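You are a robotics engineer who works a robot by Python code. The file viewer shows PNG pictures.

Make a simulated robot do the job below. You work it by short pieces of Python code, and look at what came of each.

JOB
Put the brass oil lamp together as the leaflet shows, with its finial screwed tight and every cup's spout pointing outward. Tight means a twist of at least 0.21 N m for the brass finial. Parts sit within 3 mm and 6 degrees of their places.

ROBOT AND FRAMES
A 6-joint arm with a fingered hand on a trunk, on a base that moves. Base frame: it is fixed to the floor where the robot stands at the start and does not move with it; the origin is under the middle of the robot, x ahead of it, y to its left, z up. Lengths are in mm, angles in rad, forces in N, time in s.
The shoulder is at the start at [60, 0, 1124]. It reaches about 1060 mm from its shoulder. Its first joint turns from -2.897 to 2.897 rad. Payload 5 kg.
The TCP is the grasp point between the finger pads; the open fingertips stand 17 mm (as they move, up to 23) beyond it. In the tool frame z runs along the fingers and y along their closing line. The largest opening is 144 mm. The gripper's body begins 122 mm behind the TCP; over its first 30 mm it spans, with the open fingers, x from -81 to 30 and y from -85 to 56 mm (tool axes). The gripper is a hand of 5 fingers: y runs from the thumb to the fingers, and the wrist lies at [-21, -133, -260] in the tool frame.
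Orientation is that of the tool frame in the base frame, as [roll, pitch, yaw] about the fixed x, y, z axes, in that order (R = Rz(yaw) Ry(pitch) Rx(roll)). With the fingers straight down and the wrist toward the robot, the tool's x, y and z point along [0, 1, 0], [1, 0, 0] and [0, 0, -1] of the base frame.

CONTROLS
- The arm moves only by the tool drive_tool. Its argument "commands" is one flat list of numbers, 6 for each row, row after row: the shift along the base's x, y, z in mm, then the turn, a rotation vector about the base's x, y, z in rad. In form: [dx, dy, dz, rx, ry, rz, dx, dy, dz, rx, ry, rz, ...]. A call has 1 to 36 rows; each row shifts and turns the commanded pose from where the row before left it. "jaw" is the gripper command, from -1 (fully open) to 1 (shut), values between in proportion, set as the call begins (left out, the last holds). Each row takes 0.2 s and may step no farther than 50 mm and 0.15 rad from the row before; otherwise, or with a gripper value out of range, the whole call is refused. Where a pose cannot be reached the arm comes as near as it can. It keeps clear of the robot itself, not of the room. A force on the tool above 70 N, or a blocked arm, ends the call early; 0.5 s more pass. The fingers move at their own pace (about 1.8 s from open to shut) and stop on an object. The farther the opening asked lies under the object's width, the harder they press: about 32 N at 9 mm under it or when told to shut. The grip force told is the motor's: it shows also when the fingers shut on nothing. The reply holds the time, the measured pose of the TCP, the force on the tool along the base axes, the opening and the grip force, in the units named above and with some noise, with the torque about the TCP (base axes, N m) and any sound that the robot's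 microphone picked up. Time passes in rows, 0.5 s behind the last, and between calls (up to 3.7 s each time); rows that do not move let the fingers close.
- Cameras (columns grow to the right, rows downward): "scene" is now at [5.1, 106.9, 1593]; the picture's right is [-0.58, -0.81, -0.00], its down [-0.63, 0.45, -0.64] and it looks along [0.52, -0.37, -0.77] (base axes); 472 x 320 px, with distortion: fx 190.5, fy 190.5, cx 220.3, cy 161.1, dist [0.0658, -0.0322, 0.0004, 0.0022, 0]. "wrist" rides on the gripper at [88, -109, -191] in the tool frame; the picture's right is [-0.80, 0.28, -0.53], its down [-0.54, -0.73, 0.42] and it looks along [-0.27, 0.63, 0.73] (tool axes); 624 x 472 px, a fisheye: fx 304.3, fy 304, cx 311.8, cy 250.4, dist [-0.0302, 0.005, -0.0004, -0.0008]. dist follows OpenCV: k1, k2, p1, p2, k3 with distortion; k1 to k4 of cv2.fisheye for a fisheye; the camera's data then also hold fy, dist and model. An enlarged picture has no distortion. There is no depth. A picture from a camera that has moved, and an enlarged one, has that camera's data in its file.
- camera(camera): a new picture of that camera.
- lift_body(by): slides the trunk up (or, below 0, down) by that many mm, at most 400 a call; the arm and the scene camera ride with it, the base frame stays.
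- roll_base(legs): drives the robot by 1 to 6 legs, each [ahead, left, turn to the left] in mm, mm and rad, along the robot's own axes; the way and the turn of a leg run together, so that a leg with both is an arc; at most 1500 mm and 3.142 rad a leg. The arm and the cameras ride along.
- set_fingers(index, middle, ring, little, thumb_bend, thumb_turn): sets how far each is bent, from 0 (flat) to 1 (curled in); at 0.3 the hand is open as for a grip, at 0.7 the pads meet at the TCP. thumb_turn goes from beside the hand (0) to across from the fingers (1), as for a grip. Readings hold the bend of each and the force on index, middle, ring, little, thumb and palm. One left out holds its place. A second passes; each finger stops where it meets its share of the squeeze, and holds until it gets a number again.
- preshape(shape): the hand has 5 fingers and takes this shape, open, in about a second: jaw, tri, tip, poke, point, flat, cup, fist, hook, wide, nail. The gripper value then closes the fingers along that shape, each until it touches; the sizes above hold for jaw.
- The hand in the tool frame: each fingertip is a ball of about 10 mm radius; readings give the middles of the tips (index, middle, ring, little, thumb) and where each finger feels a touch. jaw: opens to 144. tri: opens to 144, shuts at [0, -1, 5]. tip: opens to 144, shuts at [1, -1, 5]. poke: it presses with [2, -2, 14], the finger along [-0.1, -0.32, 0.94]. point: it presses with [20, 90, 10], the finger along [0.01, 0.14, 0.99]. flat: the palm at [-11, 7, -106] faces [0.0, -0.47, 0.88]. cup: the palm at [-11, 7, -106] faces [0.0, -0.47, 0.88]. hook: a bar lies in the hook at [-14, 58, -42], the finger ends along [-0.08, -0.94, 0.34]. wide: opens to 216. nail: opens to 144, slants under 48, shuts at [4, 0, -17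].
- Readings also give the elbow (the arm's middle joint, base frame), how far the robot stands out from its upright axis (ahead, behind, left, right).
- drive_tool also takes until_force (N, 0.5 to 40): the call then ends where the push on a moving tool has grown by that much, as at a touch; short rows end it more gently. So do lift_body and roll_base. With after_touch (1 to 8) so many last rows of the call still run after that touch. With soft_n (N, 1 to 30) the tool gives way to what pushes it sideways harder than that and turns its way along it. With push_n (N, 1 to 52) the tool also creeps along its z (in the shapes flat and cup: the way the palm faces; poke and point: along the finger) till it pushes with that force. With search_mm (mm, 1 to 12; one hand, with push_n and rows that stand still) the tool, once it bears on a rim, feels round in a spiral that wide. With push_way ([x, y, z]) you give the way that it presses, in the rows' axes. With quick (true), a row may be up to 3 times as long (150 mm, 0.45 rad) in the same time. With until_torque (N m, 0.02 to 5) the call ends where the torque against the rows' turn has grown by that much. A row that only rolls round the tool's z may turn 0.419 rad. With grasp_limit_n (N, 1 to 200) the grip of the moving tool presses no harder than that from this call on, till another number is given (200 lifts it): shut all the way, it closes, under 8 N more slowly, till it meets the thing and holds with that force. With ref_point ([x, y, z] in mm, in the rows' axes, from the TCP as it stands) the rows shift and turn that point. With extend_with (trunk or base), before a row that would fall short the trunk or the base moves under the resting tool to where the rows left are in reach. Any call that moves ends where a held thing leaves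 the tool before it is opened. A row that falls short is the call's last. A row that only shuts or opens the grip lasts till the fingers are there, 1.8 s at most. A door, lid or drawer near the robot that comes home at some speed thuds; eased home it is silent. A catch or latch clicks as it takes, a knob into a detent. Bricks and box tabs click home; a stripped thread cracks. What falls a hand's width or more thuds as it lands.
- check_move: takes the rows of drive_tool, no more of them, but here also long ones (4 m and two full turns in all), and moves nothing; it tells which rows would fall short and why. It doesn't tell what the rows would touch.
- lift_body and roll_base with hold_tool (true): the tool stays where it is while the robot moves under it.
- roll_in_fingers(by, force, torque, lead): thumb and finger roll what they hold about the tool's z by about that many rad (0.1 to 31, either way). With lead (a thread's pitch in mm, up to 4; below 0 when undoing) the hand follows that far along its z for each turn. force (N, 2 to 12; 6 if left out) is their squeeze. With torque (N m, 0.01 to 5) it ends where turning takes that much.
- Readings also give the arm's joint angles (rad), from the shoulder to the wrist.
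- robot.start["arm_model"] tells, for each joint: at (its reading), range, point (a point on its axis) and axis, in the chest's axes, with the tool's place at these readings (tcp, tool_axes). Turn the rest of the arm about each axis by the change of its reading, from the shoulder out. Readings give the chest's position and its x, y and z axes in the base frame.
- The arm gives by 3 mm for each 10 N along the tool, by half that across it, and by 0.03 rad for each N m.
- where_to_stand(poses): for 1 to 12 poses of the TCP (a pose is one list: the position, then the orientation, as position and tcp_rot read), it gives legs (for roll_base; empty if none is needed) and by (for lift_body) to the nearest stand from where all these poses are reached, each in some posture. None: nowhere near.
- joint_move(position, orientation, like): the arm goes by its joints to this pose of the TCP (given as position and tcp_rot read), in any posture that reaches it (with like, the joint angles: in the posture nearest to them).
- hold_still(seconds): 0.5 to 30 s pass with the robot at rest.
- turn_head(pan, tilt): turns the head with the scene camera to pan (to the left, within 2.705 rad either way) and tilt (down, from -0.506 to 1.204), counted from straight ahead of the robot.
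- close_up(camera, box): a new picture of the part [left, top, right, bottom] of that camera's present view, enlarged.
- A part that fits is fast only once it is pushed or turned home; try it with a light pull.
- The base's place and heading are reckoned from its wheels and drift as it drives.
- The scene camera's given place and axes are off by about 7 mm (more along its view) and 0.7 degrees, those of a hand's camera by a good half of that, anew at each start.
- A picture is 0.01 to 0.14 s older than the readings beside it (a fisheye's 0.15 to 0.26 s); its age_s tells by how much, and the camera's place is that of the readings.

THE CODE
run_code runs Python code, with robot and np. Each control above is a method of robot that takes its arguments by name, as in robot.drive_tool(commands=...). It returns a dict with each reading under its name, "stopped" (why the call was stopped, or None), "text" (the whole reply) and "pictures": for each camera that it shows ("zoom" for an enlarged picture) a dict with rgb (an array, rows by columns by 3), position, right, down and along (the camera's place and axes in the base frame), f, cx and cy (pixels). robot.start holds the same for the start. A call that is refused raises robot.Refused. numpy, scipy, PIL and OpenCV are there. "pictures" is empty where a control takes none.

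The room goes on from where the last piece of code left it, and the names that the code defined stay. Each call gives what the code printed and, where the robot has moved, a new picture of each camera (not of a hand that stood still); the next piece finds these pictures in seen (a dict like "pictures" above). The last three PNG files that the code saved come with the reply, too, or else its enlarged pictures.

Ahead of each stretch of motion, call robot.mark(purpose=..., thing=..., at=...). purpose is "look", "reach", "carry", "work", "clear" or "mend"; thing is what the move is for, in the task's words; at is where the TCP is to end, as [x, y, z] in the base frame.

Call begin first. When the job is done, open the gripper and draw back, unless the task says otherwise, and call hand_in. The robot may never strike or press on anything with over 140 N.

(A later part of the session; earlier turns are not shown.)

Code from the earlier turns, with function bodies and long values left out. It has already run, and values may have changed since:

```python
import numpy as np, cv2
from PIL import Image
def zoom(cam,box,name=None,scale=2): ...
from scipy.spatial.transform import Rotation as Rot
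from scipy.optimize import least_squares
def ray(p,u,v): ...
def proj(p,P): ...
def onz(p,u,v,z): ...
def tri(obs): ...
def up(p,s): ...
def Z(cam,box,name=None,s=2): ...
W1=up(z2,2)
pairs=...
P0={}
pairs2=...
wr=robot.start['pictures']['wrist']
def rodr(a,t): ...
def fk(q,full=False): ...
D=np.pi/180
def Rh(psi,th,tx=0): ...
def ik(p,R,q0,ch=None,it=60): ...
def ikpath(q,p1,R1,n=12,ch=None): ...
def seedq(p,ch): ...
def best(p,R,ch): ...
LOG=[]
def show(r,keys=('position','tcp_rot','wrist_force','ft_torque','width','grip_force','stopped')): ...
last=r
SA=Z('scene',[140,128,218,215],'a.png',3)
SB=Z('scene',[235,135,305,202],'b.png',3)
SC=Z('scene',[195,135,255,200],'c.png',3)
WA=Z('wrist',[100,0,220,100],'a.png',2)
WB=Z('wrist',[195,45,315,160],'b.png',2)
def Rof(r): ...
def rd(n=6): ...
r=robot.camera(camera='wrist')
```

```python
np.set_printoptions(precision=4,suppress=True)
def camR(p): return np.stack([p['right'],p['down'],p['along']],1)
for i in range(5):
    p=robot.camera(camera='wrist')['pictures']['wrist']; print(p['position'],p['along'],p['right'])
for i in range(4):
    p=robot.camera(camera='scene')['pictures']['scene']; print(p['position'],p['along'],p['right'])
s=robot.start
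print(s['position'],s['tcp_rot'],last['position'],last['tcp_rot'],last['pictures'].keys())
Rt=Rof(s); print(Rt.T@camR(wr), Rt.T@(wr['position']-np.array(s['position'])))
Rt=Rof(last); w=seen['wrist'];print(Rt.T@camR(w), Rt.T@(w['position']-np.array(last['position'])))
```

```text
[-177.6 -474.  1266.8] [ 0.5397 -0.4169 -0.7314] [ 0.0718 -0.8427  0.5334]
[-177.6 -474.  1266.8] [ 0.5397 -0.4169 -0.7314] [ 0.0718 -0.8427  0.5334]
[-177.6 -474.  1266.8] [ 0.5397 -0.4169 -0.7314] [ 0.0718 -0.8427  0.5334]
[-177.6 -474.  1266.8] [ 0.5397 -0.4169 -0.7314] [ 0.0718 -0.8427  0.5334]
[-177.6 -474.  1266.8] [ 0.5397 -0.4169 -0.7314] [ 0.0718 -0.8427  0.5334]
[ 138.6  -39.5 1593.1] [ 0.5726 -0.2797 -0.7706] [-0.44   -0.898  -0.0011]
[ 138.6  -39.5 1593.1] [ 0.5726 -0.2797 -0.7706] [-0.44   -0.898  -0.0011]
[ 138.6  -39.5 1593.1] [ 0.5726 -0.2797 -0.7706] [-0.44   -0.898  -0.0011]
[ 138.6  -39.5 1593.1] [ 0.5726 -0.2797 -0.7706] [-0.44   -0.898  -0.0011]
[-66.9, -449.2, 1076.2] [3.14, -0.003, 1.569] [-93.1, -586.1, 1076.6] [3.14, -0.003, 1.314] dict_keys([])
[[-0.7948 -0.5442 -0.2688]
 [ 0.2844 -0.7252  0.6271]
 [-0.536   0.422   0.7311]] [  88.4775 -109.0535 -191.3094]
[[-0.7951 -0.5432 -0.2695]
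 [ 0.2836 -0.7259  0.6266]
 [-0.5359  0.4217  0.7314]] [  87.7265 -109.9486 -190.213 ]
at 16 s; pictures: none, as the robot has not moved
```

```python
np.set_printoptions(precision=2,suppress=True)
print(w['position'])
pairsB={
'Lc':[(SA,566,688),(WA,505,609)],
'L2':[(SA,402,579),(WA,481,484)],
'L3':[(SA,724,525),(WA,761,713)],
'L4':[(SA,745,805),(WA,534,746)],
'Mc':[(SA,657,173),(WA,996,649)],
'M1':[(SA,559,274),(WA,856,588)],
'M2':[(SA,541,123),(WA,960,569)],
'M3':[(SA,749,84),(WA,1121,707)],
'M4':[(SA,780,228),(WA,1034,734)],
'Sc':[(SA,823,362),(WA,961,772)],
'S1':[(SA,716,412),(WA,849,701)],
'S2':[(SA,775,290),(WA,984,736)],
'S4':[(SA,875,442),(WA,932,810)],
'knop':[(SB,587,229),(WB,861,617)],
'cap':[(SB,788,235),(WB,1010,788)],
'vaseR':[(SB,737,58),(WB,1105,670)],
'vaseL':[(SC,654,151),(WB,484,115)],
'fin':[(SB,324,82),(WB,781,362)],
'rodtip':[(SC,689,132),(WA,1127,369)],
'tray1':[(SB,466,896),(WB,175,703)],
'tray3':[(SB,1136,772),(WB,831,1200)],
'tray4':[(SB,916,356),(WB,1016,944)],
'wick1':[(SB,561,843),(WB,281,712)],
'wick2':[(SB,445,535),(WB,484,567)],
'wick3':[(SB,1071,748),(WB,783,1097)],
}
P1={}
for k,o in pairsB.items():
    X,e=tri(o);P1[k]=X;print(k,X,e,(X-P0[k]) if k in P0 else '')
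CH=np.array(last['chest position']); CHR=np.array(last['chest axes']).T
def W2C(p,R): return CHR.T@(np.array(p,float)-CH), CHR.T@R
def IK(p,R,q0,it=60):
    a,b=W2C(p,R); return ik(a,b,q0,np.zeros(3),it)
def FK(q):
    t,R,pts,axs=fk(q,True); return CHR@t+CH,CHR@R,pts@CHR.T+CH
class St: pass
S=St(); S.p=np.array(last['position']); S.R=Rof(last); S.q=np.array(last['joint angles']); S.last=last
def upd(r):
    S.last=r; S.p=np.array(r['position'],float); S.R=Rof(r); S.q=np.array(r['joint angles']); LOG.append({k:v for k,v in r.items() if k not in('pictures','text')})
def plan(wps,p0=None,Ra=None,vmax=45,wmax=0.135,blend=35,acc=16,vend=None):
    """wps: list of (p,R). Returns poses per row along a corner-rounded path with eased speed."""
    p0=S.p if p0 is None else np.array(p0,float); Ra=S.R if Ra is None else Ra
    K=vmax/wmax
    P=[p0];Rs=[Ra]
    for p,R in wps: P.append(np.array(p,float));Rs.append(Rs[-1] if R is None else R)
    L=[max(np.linalg.norm(P[i+1]-P[i]),K*np.linalg.norm(Rot.from_matrix(Rs[i+1]@Rs[i].T).as_rotvec()),1e-6) for i in range(len(P)-1)]
    C=np.r_[0,np.cumsum(L)];T=C[-1]
    RV=[Rot.from_matrix(Rs[i+1]@Rs[i].T).as_rotvec() for i in range(len(L))]
    def frac(s):
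        f=np.clip((s-C[:-1])/np.array(L),0,1)
        for i in range(1,len(L)):
            b=min(blend,L[i-1]/2,L[i]/2)
            if b>0 and abs(s-C[i])<b:
                u=(s-C[i]+b)/(2*b)
                f[i-1]=1-(b/L[i-1])*(1-u)**2; f[i]=(b/L[i])*u**2
        return f
    def at(s):
        f=frac(s);p=P[0].copy();R=Rs[0]
        for i in range(len(L)):
            p=p+f[i]*(P[i+1]-P[i]);R=Rot.from_rotvec(RV[i]*f[i]).as_matrix()@R
        return p,R
    n=1
    while True:
        v=np.array([min(vmax,acc*(i+0.8),(acc if vend is None else vend)*(n-i-0.3)) for i in range(n)])
        if v.sum()>=T: break
        n+=1
    ss=np.cumsum(v)*T/v.sum()
    return [(p0,Ra)]+[at(s) for s in ss]
def rows(poses):
    out=[]
    for (a,A),(b,B) in zip(poses[:-1],poses[1:]): out.append(np.r_[b-a,Rot.from_matrix(B@A.T).as_rotvec()])
    return np.array(out)
def simik(poses,q=None,verbose=False):
    q=S.q.copy() if q is None else q.copy();Q=[];E=[];SM=[]
    for p,R in poses:
        q,e,s=IK(p,R,q);Q.append(q);E.append(e);SM.append(s)
    Q=np.array(Q)
    if verbose: print('rows',len(poses)-1,'err %.3f smin %.3f'%(max(E),min(SM)),'q5 range',Q[:,5].min().round(2),Q[:,5].max().round(2),'maxdq',np.abs(np.diff(Q,axis=0)).max().round(2),'qend',Q[-1])
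    return Q,max(E),min(SM)
ps=plan([([683,-558,950],Rh(-15,28))]); simik(ps,verbose=True)
print(robot.check_move(commands=rows(ps).ravel().tolist())['text'])
```

```text
[-177.6 -473.8 1266.9]
Lc [691.19 -14.35 780.87] [0.55, 0.55] [ 3.9   1.02 -3.65]
L2 [780.62  37.42 781.94] [0.42, 0.42] [ 6.22  0.28 -4.43]
L3 [ 744.31 -105.6   781.26] [0.87, 0.87] [ 6.24  0.24 -4.25]
L4 [601.83 -67.1  779.85] [0.5, 0.5] [ 4.44  0.57 -4.1 ]
Mc [ 980.87 -147.52  783.38] [0.83, 0.83] [ 7.48  1.32 -4.71]
M1 [933.97 -80.35 782.56] [0.02, 0.02] [ 7.14  1.29 -5.69]
M2 [1045.93 -102.    784.32] [0.41, 0.41] [ 5.97  0.23 -3.72]
M3 [1027.21 -215.46  782.14] [0.8, 0.8] [ 6.49  0.75 -4.48]
M4 [ 914.04 -193.7   782.13] [0.85, 0.85] [ 7.04  0.66 -4.35]
Sc [ 818.67 -182.51  780.55] [0.66, 0.66] [ 7.45 -0.04 -5.22]
S1 [ 810.63 -123.95  781.86] [0.66, 0.66] [ 6.19  0.77 -4.28]
S2 [ 874.71 -176.78  780.76] [0.97, 0.97] [ 7.77  0.29 -6.03]
S4 [ 759.13 -187.41  781.34] [0.74, 0.74] [ 6.34  0.1  -4.84]
knop [ 688.14 -559.46  805.92] [1.84, 1.84] [ 4.94 -1.63 -3.73]
cap [ 655.95 -633.77  798.05] [2.0, 2.0] [ 5.83 -1.74 -3.25]
vaseR [ 728.56 -655.59  822.41] [1.96, 1.96] [ 5.49 -1.66 -3.14]
vaseL [ 812.14 -374.06  822.45] [1.26, 1.26] [ 4.03 -0.04 -3.35]
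fin [ 792.95 -500.7   819.52] [1.64, 1.64] [ 7.45 -0.93 -4.3 ]
rodtip [ 612.24 -285.23 1053.7 ] [0.91, 0.91] [ 3.28  0.54 -2.4 ]
tray1 [ 473.03 -373.57  776.89] [0.39, 0.39] [ 6.05 -1.41 -5.18]
tray3 [ 411.03 -606.    777.69] [1.3, 1.3] 
tray4 [ 594.14 -654.03  779.69] [1.73, 1.73] 
wick1 [ 466.75 -402.99  798.15] [1.05, 1.05] [ 3.76 -1.04 -3.55]
wick2 [ 590.99 -435.43  798.74] [0.91, 0.91] [ 4.88 -0.95 -3.43]
wick3 [ 421.07 -577.99  798.01] [1.71, 1.71] [ 4.49 -2.42 -3.65]
rows 20 err 0.000 smin 0.326 q5 range 1.05 1.88 maxdq 0.1 qend [ 0.65  0.67  0.    1.53  0.72  1.05 -1.39]
every row is in reach
fingertips at the last pose, as now bent (base frame): [[763.0, -576.0, 948.0], [669.0, -596.0, 1005.0], [657.0, -621.0, 1004.0], [650.0, -637.0, 1004.0], [605.0, -534.0, 948.0]]
at 18 s; pictures: scene, wrist
```

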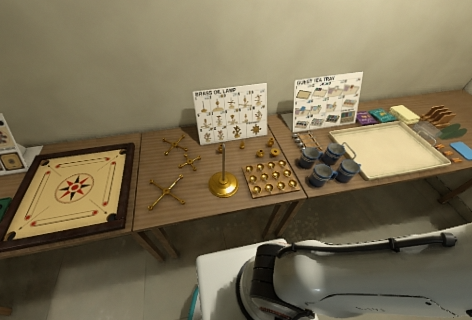

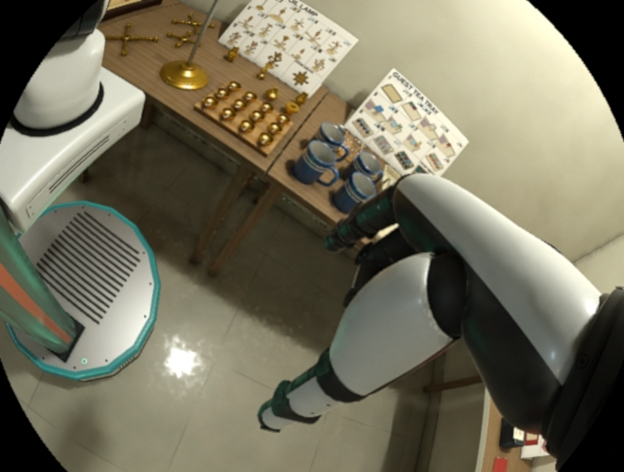

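```python
def jaw(w): return float(np.clip(1-2*w/144.,-1,1))
def drive(poses,chk=True,quiet=False,tail=0,**kw):
    rw=rows(poses)
    if tail: rw=np.vstack([rw,np.zeros((tail,6))])
    if chk:
        Q,e,s=simik(poses)
        assert e<0.01,('unreachable',e)
    r=None
    for i in range(0,len(rw),36):
        r=robot.drive_tool(commands=rw[i:i+36].ravel().tolist(),**kw); upd(r)
        if r['stopped']: break
    S.cmd=poses[-1]
    if not quiet:
        show(r); print('  err',(S.p-poses[-1][0]).round(2),(Rot.from_matrix(S.R@poses[-1][1].T).as_rotvec()/D).round(2))
    return r
robot.mark(purpose='reach',thing='wide brass spacer (step 2)',at=[686,-559,790])
r=drive(plan([([675,-558,930],Rh(-15,28))]),jaw=jaw(70))
print(r['text'])
```

```text
{'position': [675.7, -557.7, 930.1], 'tcp_rot': [3.142, -0.486, 1.314], 'wrist_force': [-0.9, 0.4, -0.4], 'ft_torque': [-0.01, -0.05, -0.06], 'width': 68.5, 'grip_force': 0.1, 'stopped': None}
  err [0.7 0.3 0.1] [-0.14  0.06  0.3 ]
time_s: 23.5
position: [675.7, -557.7, 930.1]
tcp_rot: [3.142, -0.486, 1.314]
wrist_force: [-0.9, 0.4, -0.4]
ft_torque: [-0.01, -0.05, -0.06]
width: 68.5
grip_force: 0.1
shape: tip
bend: [0.5, 0.93, 0.95, 0.96, 0.52, 1.0]
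finger forces: [0.0, 0.0, 0.0, 0.1, 0.0, 0.0]
fingertips: [[-0.1, 45.0, 5.5], [-13.1, -5.1, -66.8], [-35.7, -10.2, -78.3], [-50.9, -12.3, -86.9], [-0.3, -45.9, 3.7]]
joint angles: [0.66, 0.679, 0.0, 1.56, 0.75, 1.035, -1.45]
elbow: [295.1, -388.9, 1374.9]
joints allow a turn about the tool's z of: [2.443, -1.396]
trunk travel left (down, up): [-533.0, 57.0]
robot x, y, heading: [84.1, -165.4, -0.252]
stands out: [743.0, 319.0, 319.0, 426.0]
chest position: [87.2, -169.1, 1123.9]
chest axes: [[0.9675, -0.2529, -0.0011], [0.2529, 0.9675, 0.0006], [0.0009, -0.0009, 1.0]]
head pan, tilt: [-0.201, 0.881]
at 24 s; pictures: scene, wrist
```

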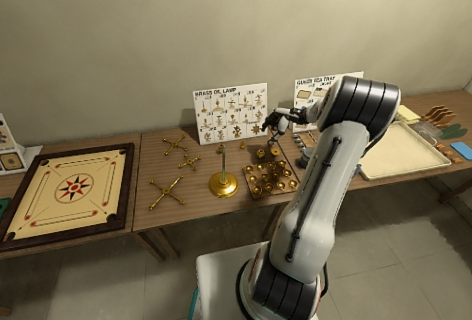

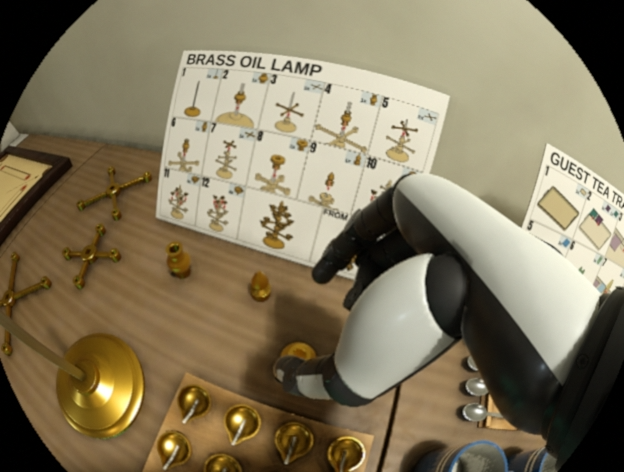

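```python
SH=Z('scene',[250,92,328,150],'a.png',3)
W2L=Z('wrist',[170,60,330,200],'b.png',2)
W2M=Z('wrist',[270,70,430,230],'c.png',2)
print({a:b for a,b in SH.items() if a!='rgb'})
tipsW=np.array(S.last['fingertips'])@S.R.T+S.p
print(proj(SH,tipsW))
```

```text
{'position': array([ 142. ,  -39.9, 1593. ]), 'right': array([-0.44, -0.9 , -0.  ]), 'down': array([-0.69,  0.34, -0.64]), 'along': array([ 0.57, -0.28, -0.77]), 'f': 3166.5, 'cx': -412.09999999999997, 'cy': 1138.9, 'age_s': 0.114}
[[286.81 644.33]
 [526.23 586.72]
 [614.68 587.68]
 [674.25 583.17]
 [394.18 842.93]]
at 24 s; pictures: a.png, b.png, c.png
```

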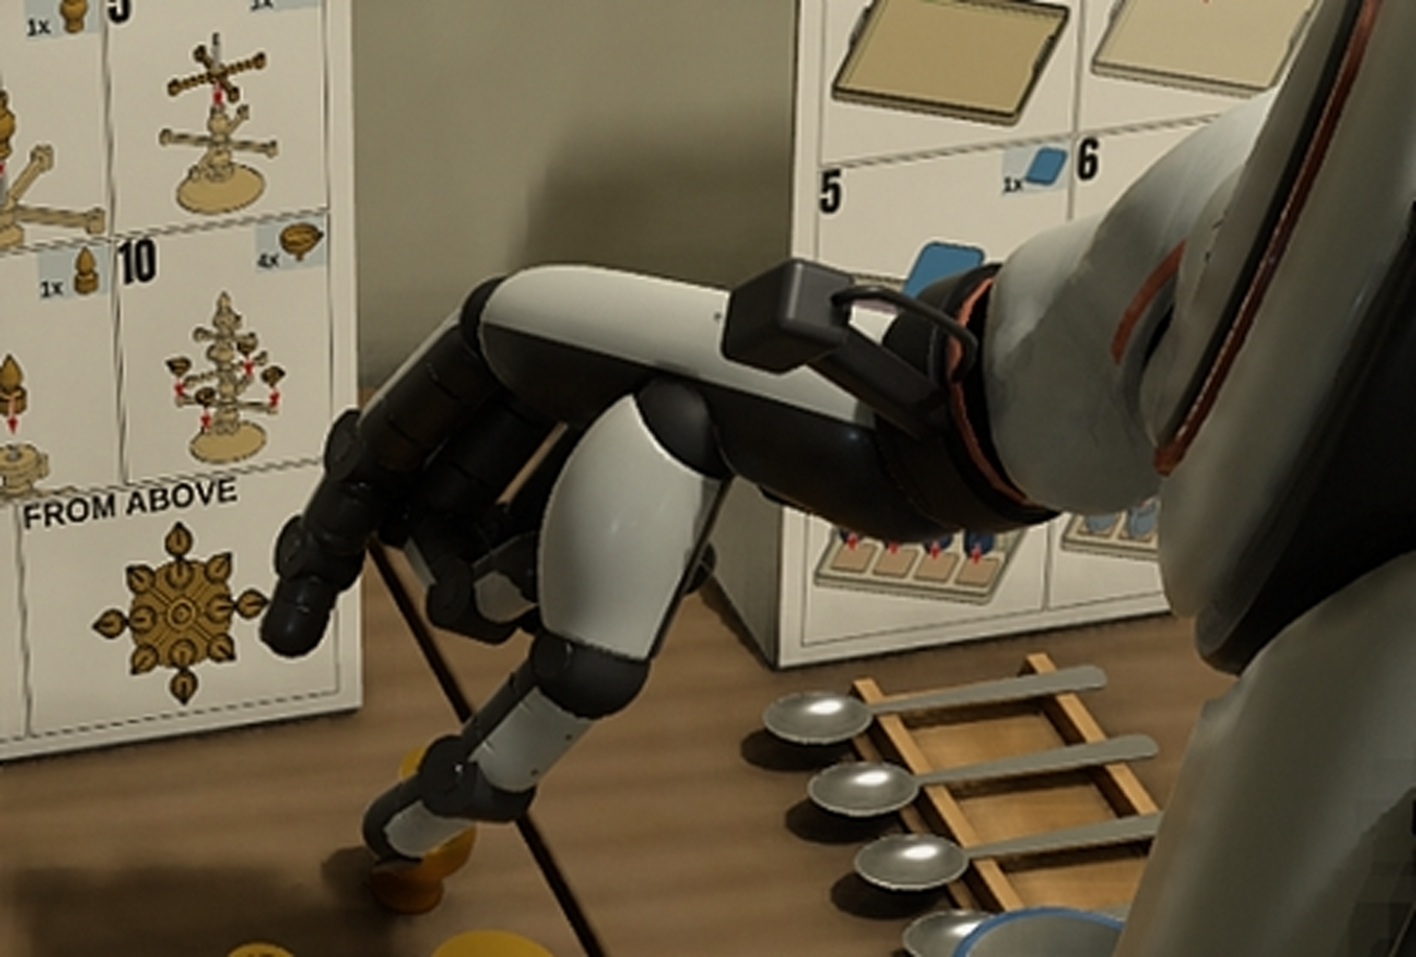

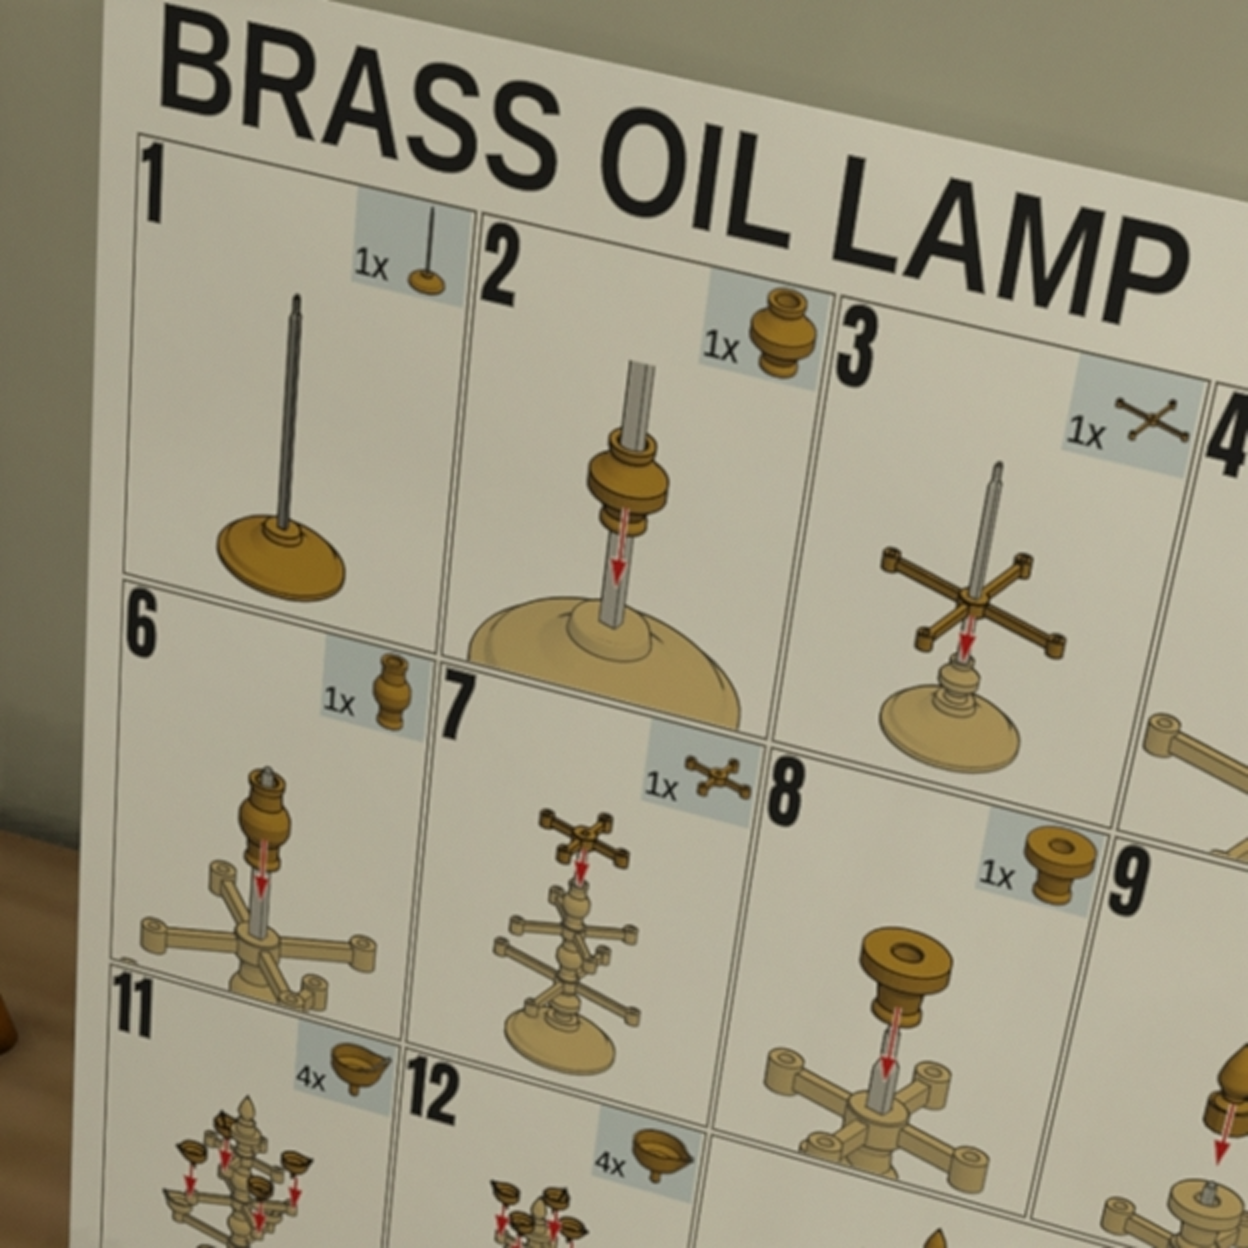

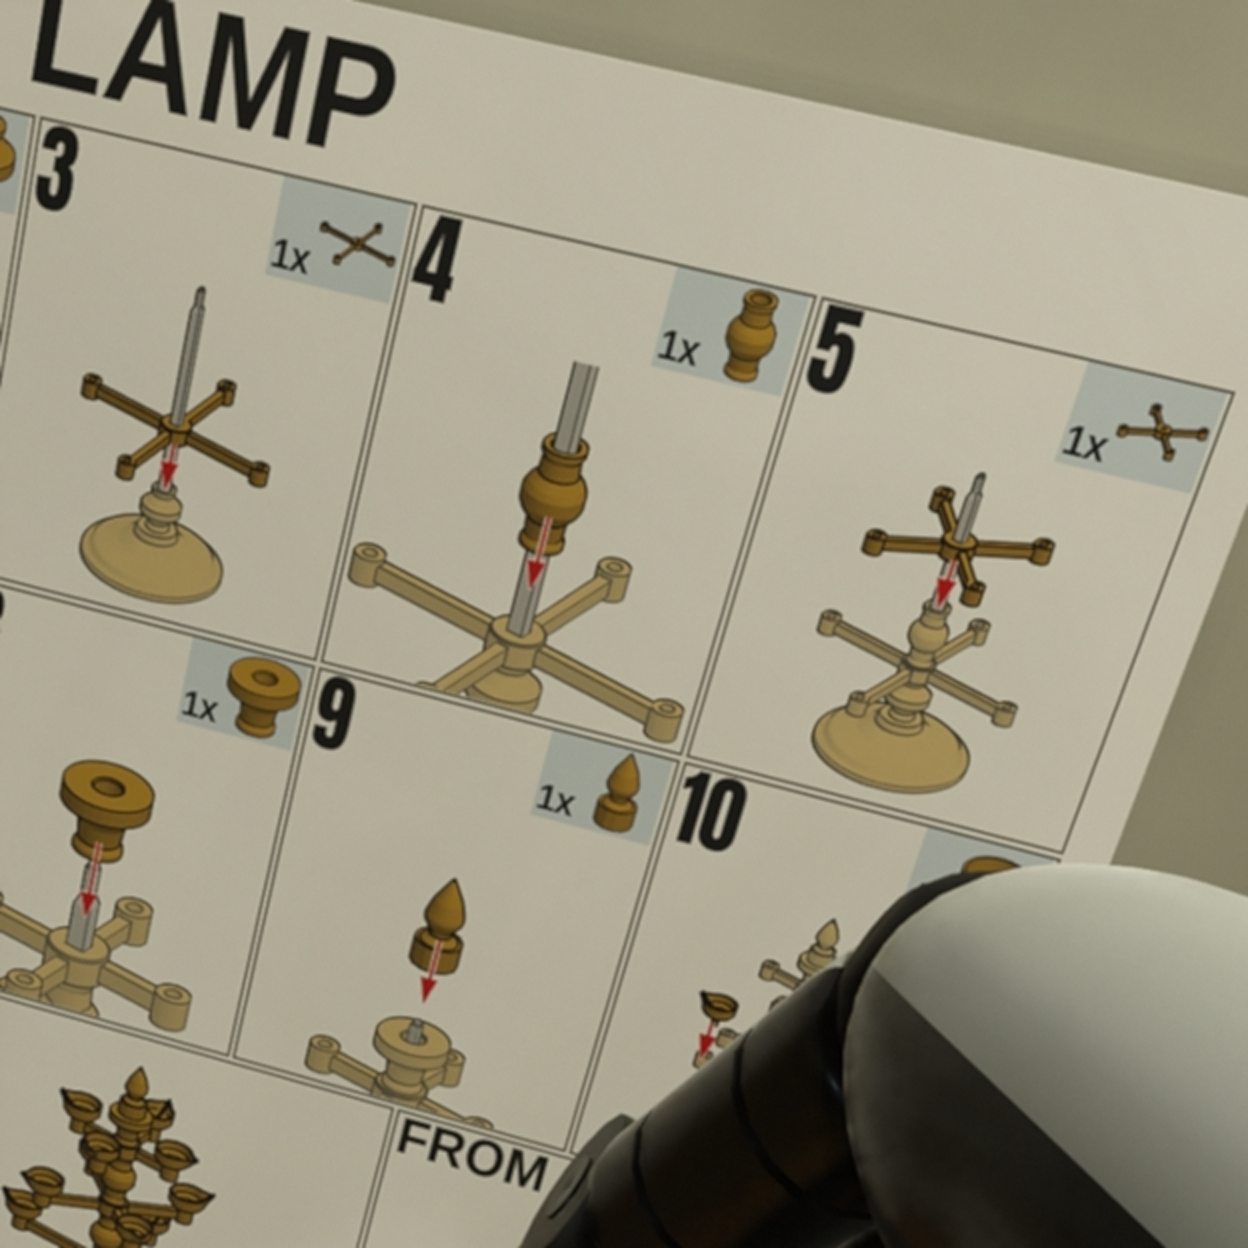

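```python
W2A=Z('wrist',[50,160,200,300],'a.png',2)
W2B=Z('wrist',[160,230,350,420],'b.png',2)
W2C_=Z('wrist',[140,365,380,472],'c.png',2)
```

```text
at 24 s; pictures: a.png, b.png, c.png
```

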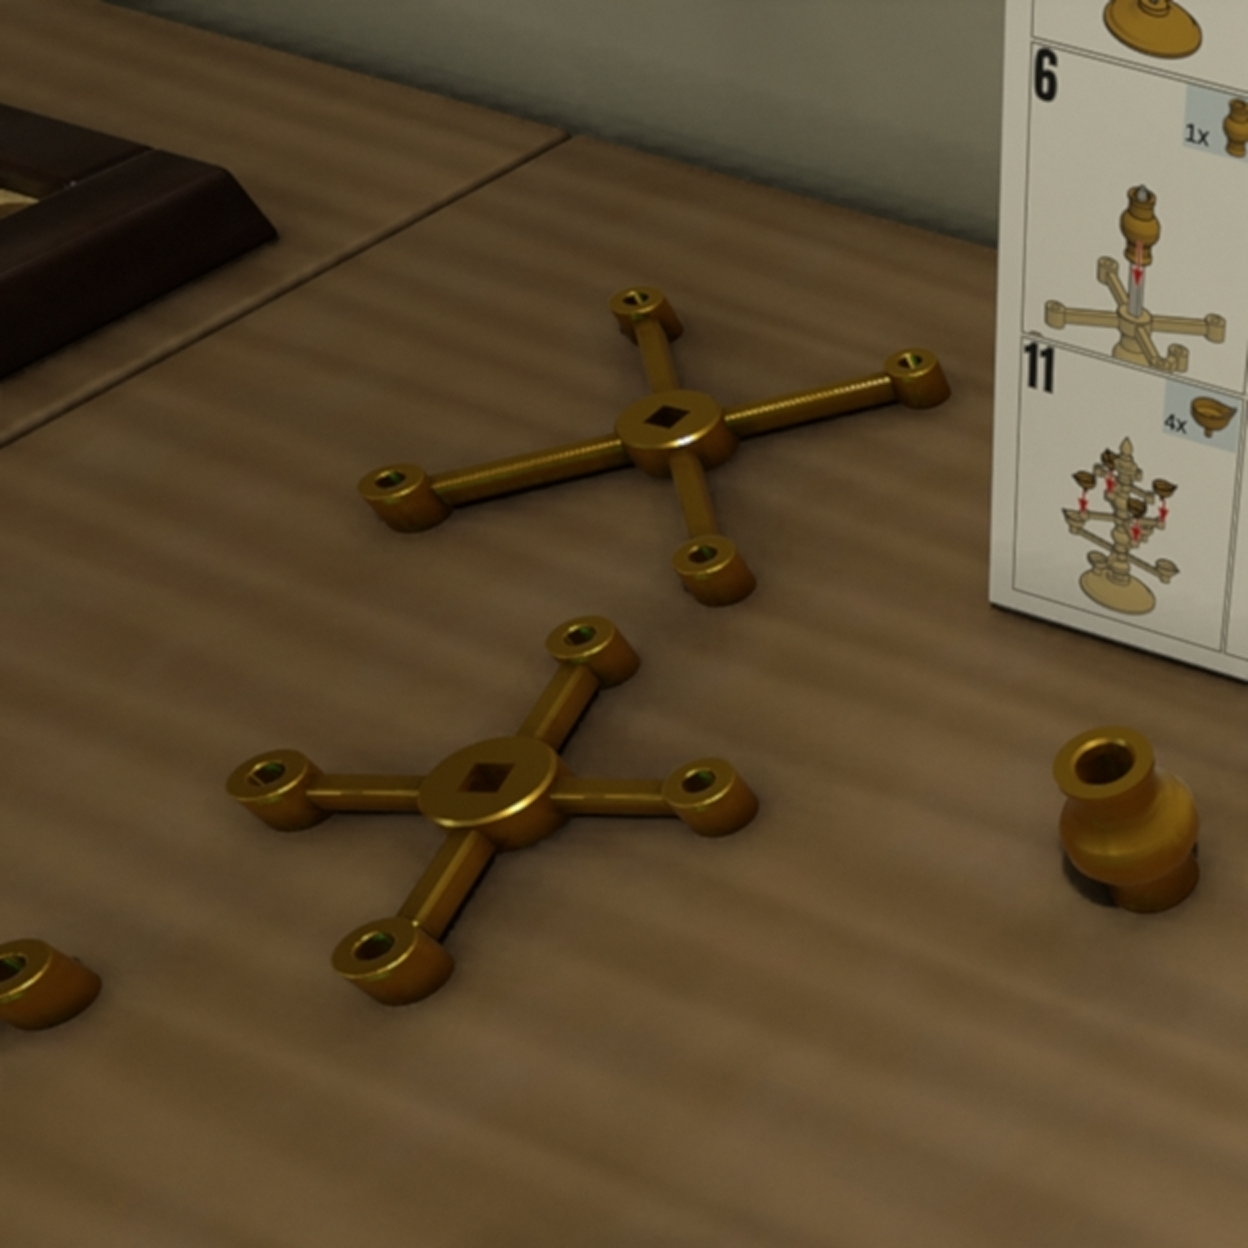

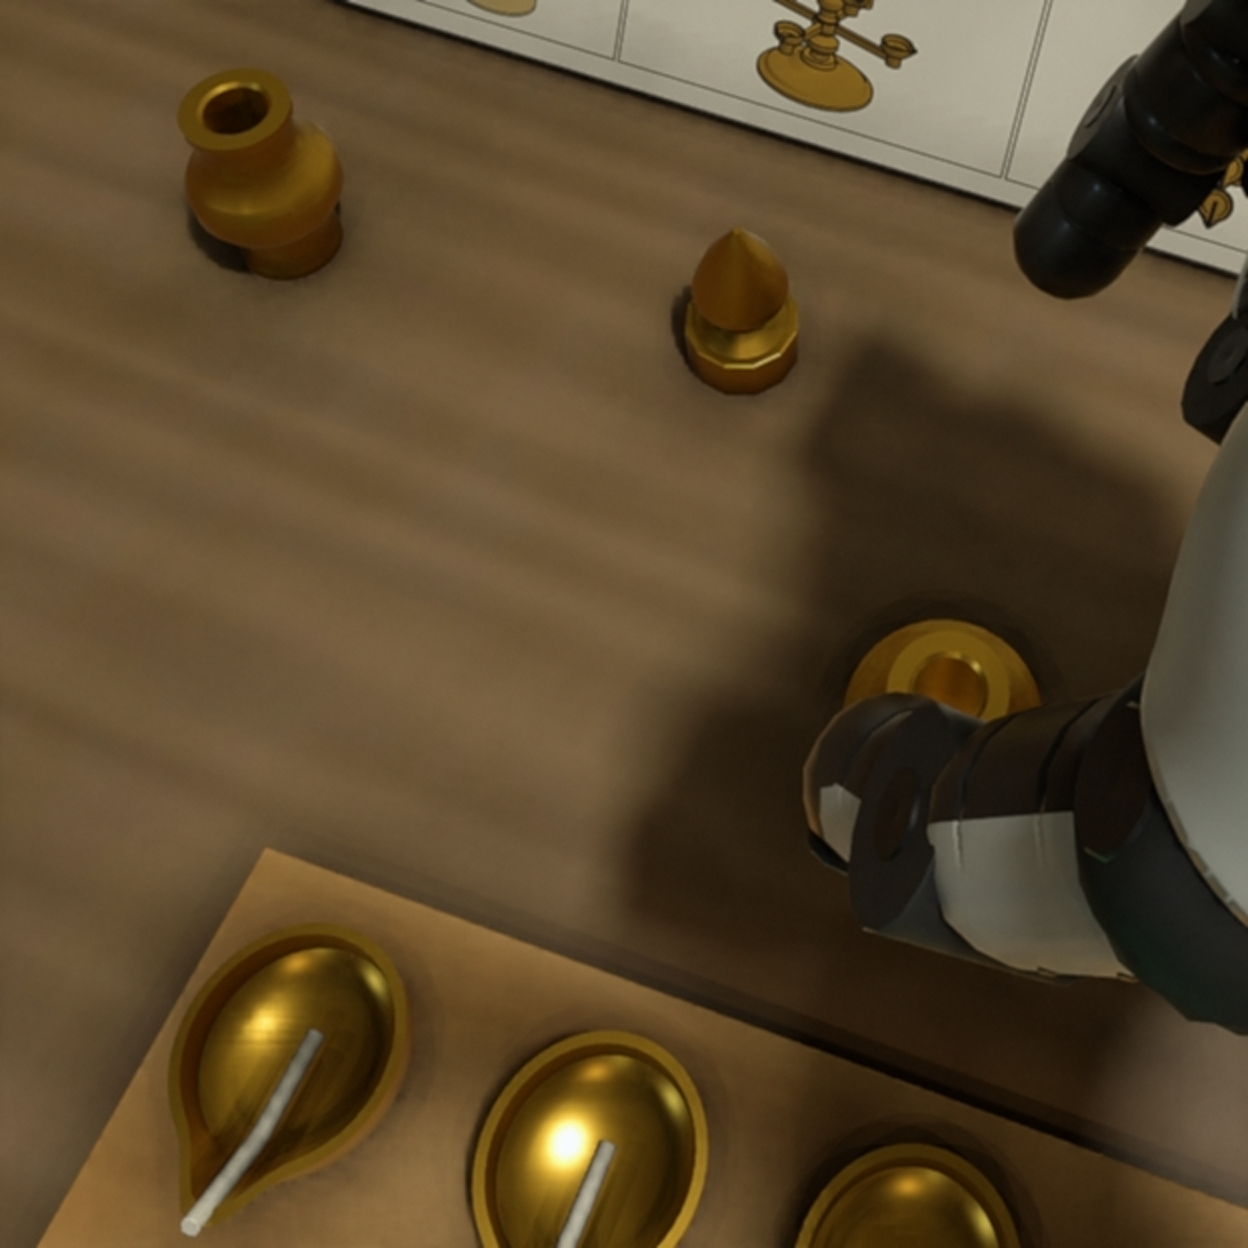

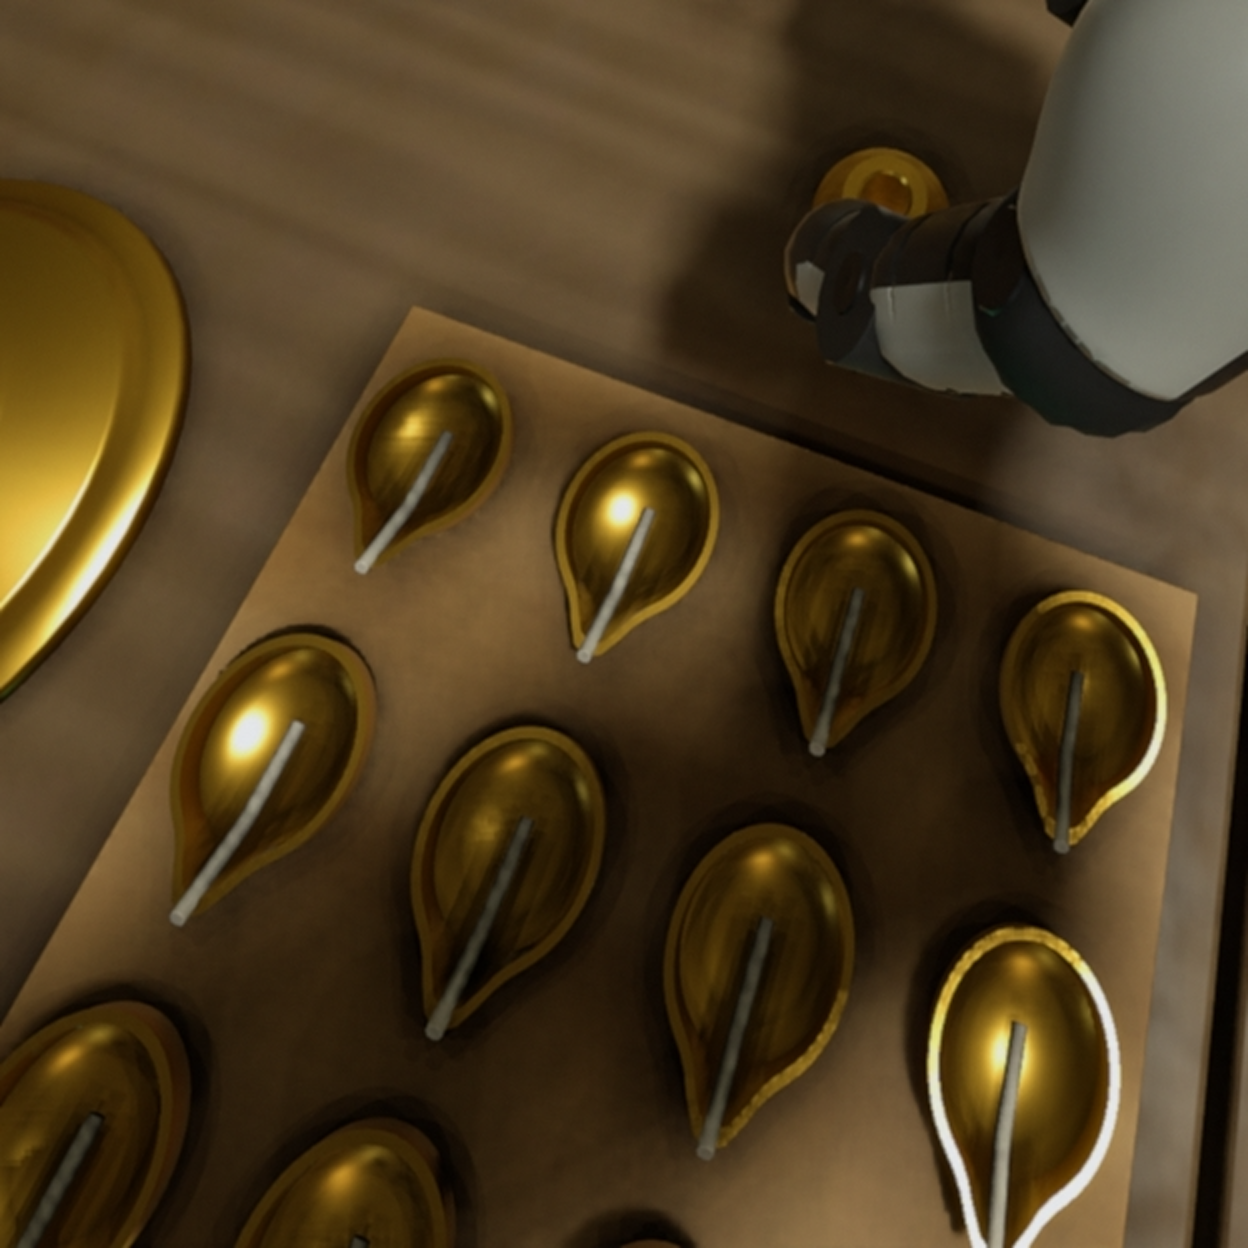

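```python
OBS=[]  # (name, pic, u, v, cam, epoch, sigma_px)
def camof(p): return 's' if p['position'][2]>1450 else 'w'
def add(name,p,u,v,ep=1,sg=1.2): OBS.append((name,{k:x for k,x in p.items() if k!='rgb'},u,v,camof(p),ep,sg))
for d in (pairs,pairs2):
    for k,o in d.items():
        if k in('rodbase',): continue
        for p,u,v in o: add(k,p,u,v,0,1.5)
for k,o in pairsB.items():
    for p,u,v in o: add(k,p,u,v,1,1.5)
add('L1',SA,391,869);add('S3',SA,926,317);add('tray2',SB,316,455);add('leafBL',SC,346,146);add('leafBL',WA,1174,848)
for k,u,v in [('Mc',667,416),('M1',391,481),('M2',636,298),('M3',909,361),('M4',702,553),('Sc',488,778),('S1',268,773),('S2',580,635),('S3',699,780),('S4',373,946),('vaseL',1103,762),('leafBL',990,602)]: add(k,W2A,u,v)
for k,u,v in [('vaseL',235,108),('fin',737,230),('knop',948,684),('tray2',266,849),('wick2',191,1226)]: add(k,W2B,u,v,1,2)
add('tray2',W2C_,413,306);add('tray4',W2C_,1197,595);add('wick2',W2C_,362,567)
CAL={'s':np.zeros(6),'w':np.zeros(6)}
def fixpic(p,c=None,cam=None):
    if p.get('fixed'): return p
    cam=cam or camof(p); c=CAL[cam] if c is None else c
    R=camR(p); U,_,Vt=np.linalg.svd(R);R=U@Vt
    q=dict(p); q['position']=np.array(p['position'])+R@c[:3]; R2=R@Rot.from_rotvec(c[3:]).as_matrix()
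    q['right'],q['down'],q['along']=R2[:,0],R2[:,1],R2[:,2]; q['fixed']=True
    return q
PTS={}
def BA(verbose=True,extra=None):
    names=sorted({o[0] for o in OBS}); names=[n for n in names if sum(o[0]==n for o in OBS)>=2]
    ob=[o for o in OBS if o[0] in names]
    X0=np.array([PTS[n] if n in PTS else tri([(o[1],o[2],o[3]) for o in ob if o[0]==n])[0] for n in names])
    # per-view pose noise
    keys=sorted({tuple(np.round(o[1]['position'],0)) for o in ob}); ki=[keys.index(tuple(np.round(o[1]['position'],0))) for o in ob]
    ni=np.array([names.index(o[0]) for o in ob]);ki=np.array(ki)
    Rs=np.array([(lambda U,s,V:U@V)(*np.linalg.svd(camR(o[1]))) for o in ob]);Ps=np.array([o[1]['position'] for o in ob])
    isw=np.array([o[4]=='w' for o in ob]);ep0=np.array([o[5]==0 for o in ob])
    uv=np.array([[(o[2]-o[1]['cx'])/o[1]['f'],(o[3]-o[1]['cy'])/o[1]['f']] for o in ob]);wt=np.array([o[1]['f']/o[6] for o in ob])
    nk=len(keys)
    def unpack(x): return x[:6],x[6:12],x[12:15],x[15:15+6*nk].reshape(nk,6),x[15+6*nk:].reshape(-1,3)
    def res(x,only=False):
        cs,cw,dr,vn,X=unpack(x)
        c=np.where(isw[:,None],cw,cs)+vn[ki]
        Y=X[ni].copy(); Y[ep0]=(Y[ep0]-[84,-165,0])@rodr([0,0,1],dr[2]).T+[84+dr[0],-165+dr[1],0]
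        loc=np.einsum('nji,nj->ni',Rs,Y-Ps)-c[:,:3]
        loc=Rot.from_rotvec(c[:,3:]).inv().apply(loc)
        e=(loc[:,:2]/loc[:,2:]-uv)*wt[:,None]
        if only: return e
        pr=[cs/np.r_[5,5,7,[.008]*3],cw/np.r_[3,3,4,[.005]*3],dr/[5,5,.008],(vn/np.r_[[.15]*3,[.0003]*3]).ravel()]
        cz=[X[names.index(n),2] for n in names if n[0] in 'LMS' and len(n)==2 and n[1] in '1234']
        pr.append((np.array(cz)-np.mean(cz))/0.15)
        if extra: pr.append(extra(dict(zip(names,X)),cs,cw))
        return np.r_[e.ravel(),np.concatenate(pr)]
    x0=np.r_[CAL['s'],CAL['w'],np.zeros(3+6*nk),X0.ravel()]
    so=least_squares(res,x0,x_scale='jac',loss='soft_l1',f_scale=2)
    cs,cw,dr,vn,X=unpack(so.x);CAL['s']=cs;CAL['w']=cw
    for n,x in zip(names,X): PTS[n]=x
    cov=np.linalg.pinv(so.jac.T@so.jac);sd=np.sqrt(np.diag(cov))
    e=res(so.x,True)
    if verbose:
        print('scene',cs[:3],cs[3:]/D,'sd',sd[:3],sd[3:6]/D);print('wrist',cw[:3],cw[3:]/D,'sd',sd[6:9],sd[9:12]/D);print('drift',dr[:2],dr[2]/D,'rms',np.sqrt((e**2).mean()))
        for o,ee in zip(ob,e):
            if np.abs(ee).max()>2.5: print(' outlier',o[0],o[4],o[5],o[2],o[3],ee)
        print('view noise max',np.abs(vn[:,:3]).max(),np.abs(vn[:,3:]).max()/D)
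    return dict(zip(names,sd[15+6*nk:].reshape(-1,3)))
sd=BA()
for n in PTS: print(n,PTS[n],sd[n])
print(proj(fixpic(SH),tipsW))
```

```text
scene [ 8.38 -1.18 -3.09] [-0.22 -0.52  0.36] sd [1.97 2.29 2.51] [0.08 0.13 0.09]
wrist [-0.71 -2.46 -4.96] [-0.23 -0.1   0.07] sd [1.38 1.67 3.15] [0.08 0.07 0.09]
drift [-1.62  1.23] -0.14254259295210828 rms 0.6930534729574604
 outlier tray1 s 0 612 880 [-0.45 -3.18]
 outlier vaseL s 0 607 187 [0.63 2.91]
 outlier leafBL w 0 469 862 [-1.11 -3.71]
view noise max 0.07442629309205329 0.022403623592350524
L1 [636.31  78.72 783.98] [1.69 1.68 3.24]
L2 [779.54  40.86 783.95] [1.83 1.8  3.24]
L3 [ 741.31 -102.96  783.95] [1.87 1.61 3.24]
L4 [598.28 -64.86 783.93] [1.71 1.47 3.24]
Lc [689.15 -11.97 783.84] [1.85 1.66 3.33]
M1 [933.88 -77.82 783.98] [2.04 1.92 3.24]
M2 [1048.5   -98.65  783.98] [2.27 2.09 3.24]
M3 [1026.07 -213.15  783.94] [2.34 1.91 3.23]
M4 [ 912.59 -191.62  783.91] [2.11 1.77 3.24]
Mc [ 980.43 -145.51  784.44] [2.21 1.91 3.25]
S1 [ 809.08 -121.77  783.9 ] [1.91 1.67 3.24]
S2 [ 871.84 -174.41  783.92] [2.02 1.72 3.24]
S3 [ 819.41 -237.43  783.92] [2.01 1.59 3.24]
S4 [ 756.04 -184.83  783.97] [1.9  1.55 3.24]
Sc [ 814.34 -179.92  783.61] [1.97 1.65 3.26]
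cap [ 651.18 -629.82  799.31] [2.44 1.37 3.24]
fin [ 786.72 -497.43  821.99] [2.28 1.41 3.18]
knop [ 684.42 -555.82  807.4 ] [2.19 1.33 3.17]
leafBL [ 913.07 -283.39  772.5 ] [2.23 1.67 3.26]
rodtip [ 606.04 -284.44 1057.87] [1.85 1.32 2.98]
tray1 [ 468.28 -370.18  781.09] [1.92 1.3  3.22]
tray2 [ 650.6  -418.39  782.36] [2.   1.35 3.21]
tray3 [ 407.14 -601.49  779.89] [2.24 1.41 3.33]
tray4 [ 589.23 -649.31  781.49] [2.19 1.32 3.23]
vaseL [ 808.1  -371.39  824.63] [2.09 1.48 3.17]
vaseR [ 723.72 -651.69  823.55] [2.54 1.4  3.22]
wick1 [ 462.61 -399.5   801.64] [1.93 1.27 3.2 ]
wick2 [ 585.7  -431.98  802.04] [1.96 1.31 3.17]
wick3 [ 417.04 -573.55  800.35] [2.14 1.3  3.22]
[[285.55 631.64]
 [522.91 572.57]
 [611.63 572.83]
 [671.39 567.83]
 [392.36 829.73]]
at 24 s; pictures: none, as the robot has not moved
```

```python
fS=fixpic(SH);fW=fixpic(W2B);fM=fixpic(W2M)
def tool(X): return S.R.T@(np.array(X)-S.p)
for n,o in {'iDIP':[(fS,290,547),(fW,1100,112)],'mDIP':[(fS,450,595),(fW,1228,360)],'tIP':[(fS,447,775),(fW,900,810)],'iPIP':[(fS,342,443),(fM,575,1180)],'itip':[(fS,295,622),(fW,1073,238)],'corner':[(fS,482,325),(fM,876,968)],'tMCP':[(fS,558,660),(fW,1112,770)]}.items():
    X,e=tri(o);print(n,tool(X),e)
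def onx(p,u,v,x):
    o,d=ray(p,u,v);o=tool(o);d=S.R.T@d;return o+d*(x-o[0])/d[0]
print('mPIP',onx(fS,400,520,-8),'mDIP',onx(fS,450,595,-8))
print('view dir in tool',S.R.T@ray(fS,500,500)[1])
for n,(u,v,x) in {'cam':(790,315,92),'camc1':(722,355,105),'camc2':(855,335,110),'flange':(1000,400,5),'thbase':(680,430,15),'iMCP':(500,330,15)}.items(): print(n,onx(fS,u,v,x))
wz=Z('wrist',[300,150,500,350],'a.png',2)
```

```text
iDIP [ 13.15  51.47 -18.71] [1.1, 1.1]
mDIP [ -1.19  -0.36 -49.88] [0.21, 0.21]
tIP [ 13.22 -61.15 -29.9 ] [0.15, 0.15]
iPIP [ 17.35  58.2  -54.12] [0.43, 0.43]
itip [ 2.54 40.6  -1.02] [0.59, 0.59]
corner [  27.18   30.41 -116.55] [0.26, 0.26]
tMCP [ 17.17 -65.88 -78.65] [1.3, 1.3]
mPIP [ -8.    44.76 -43.5 ] mDIP [ -8.     6.99 -45.79]
view dir in tool [-0.65  0.68  0.35]
cam [  92.   -122.77 -212.38]
camc1 [ 105.   -127.66 -200.36]
camc2 [ 110.   -158.87 -227.82]
flange [   5.   -108.93 -206.45]
thbase [  15.    -43.72 -141.8 ]
iMCP [  15.     36.99 -114.33]
at 24 s; pictures: a.png
```

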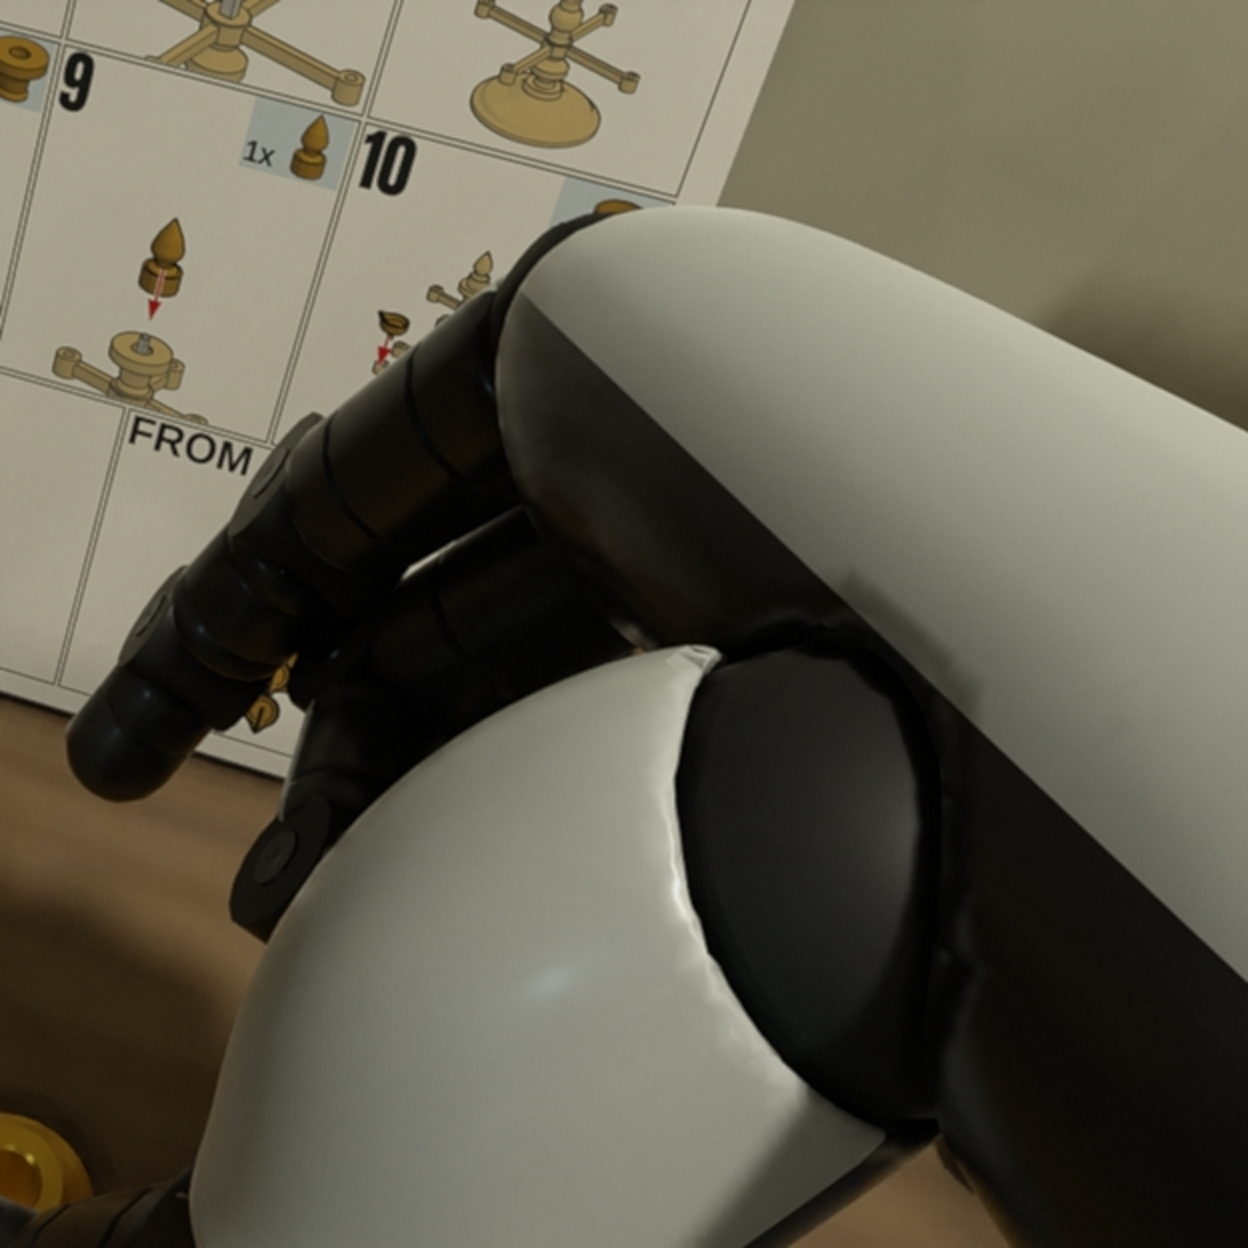

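```python
def circ(c,r,n=72,R=np.eye(3)):
    t=np.linspace(0,2*np.pi,n+1);return np.array(c)+(np.c_[r*np.cos(t),r*np.sin(t),0*t])@R.T
def overlay(p,curves,name=None,center=None,half=None,s=1,col=(0,255,255)):
    p=fixpic(p);im=p['rgb'];off=np.zeros(2)
    if center is not None:
        c=proj(p,center)[0]; h=half*p['f']/((np.array(center)-p['position'])@p['along'])
        s=s/(2*h); off=c-h
        M=np.array([[s,0,-s*off[0]],[0,s,-s*off[1]]]);n=int(round(2*h*s))
        im=cv2.warpAffine(im,M,(n,n),flags=cv2.INTER_CUBIC)
    im=np.ascontiguousarray(im).copy()
    for cv in curves:
        uv=(proj(p,cv)-off)*s
        if len(uv)==1: cv2.circle(im,tuple(np.int32(uv[0]*16)),40,(255,0,0),1,cv2.LINE_AA,4)
        else: cv2.polylines(im,[np.int32(uv*16)],False,col,1,cv2.LINE_AA,4)
    if name: Image.fromarray(im).save(name)
    return im
def lathe(xy,z0,prof,R=np.eye(3)): return [circ(np.r_[xy[:2],z0]+R@[0,0,h],r,R=R) for h,r in prof]
def drift0(p):
    # express an epoch-0 picture in the present frame
    p=fixpic(p);q=dict(p);Rz=rodr([0,0,1],0.14*D);q['position']=Rz@(p['position']-[84-1.6,-165+1.2,0])+[84,-165,0]
    for k in('right','down','along'): q[k]=Rz@p[k]
    return q
ZT=767.5
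def tile(ims,name,nc=3):
    while len(ims)%nc: ims.append(np.zeros_like(ims[0]))
    Image.fromarray(np.vstack([np.hstack(ims[i:i+nc]) for i in range(0,len(ims),nc)])).save(name)
KN=[(0,12),(16,21),(24,21),(40,12),(40,7.5)];VA=[(0,12),(28,17.5),(56,12),(56,7.5)];CP=[(0,12),(24,22),(32,22),(32,7)];FI=[(0,12.5),(14,12.5),(32,10),(54,.3)]
ims=[]
for n,pr in [('knop',KN),('vaseR',VA),('cap',CP)]:
    for p in [drift0(W1),WB,SB]:
        ims.append(overlay(p,lathe(PTS[n],ZT,pr),center=np.r_[PTS[n][:2],ZT+22],half=42,s=450))
tile(ims,'a.png')
```

```text
at 24 s; pictures: a.png
```

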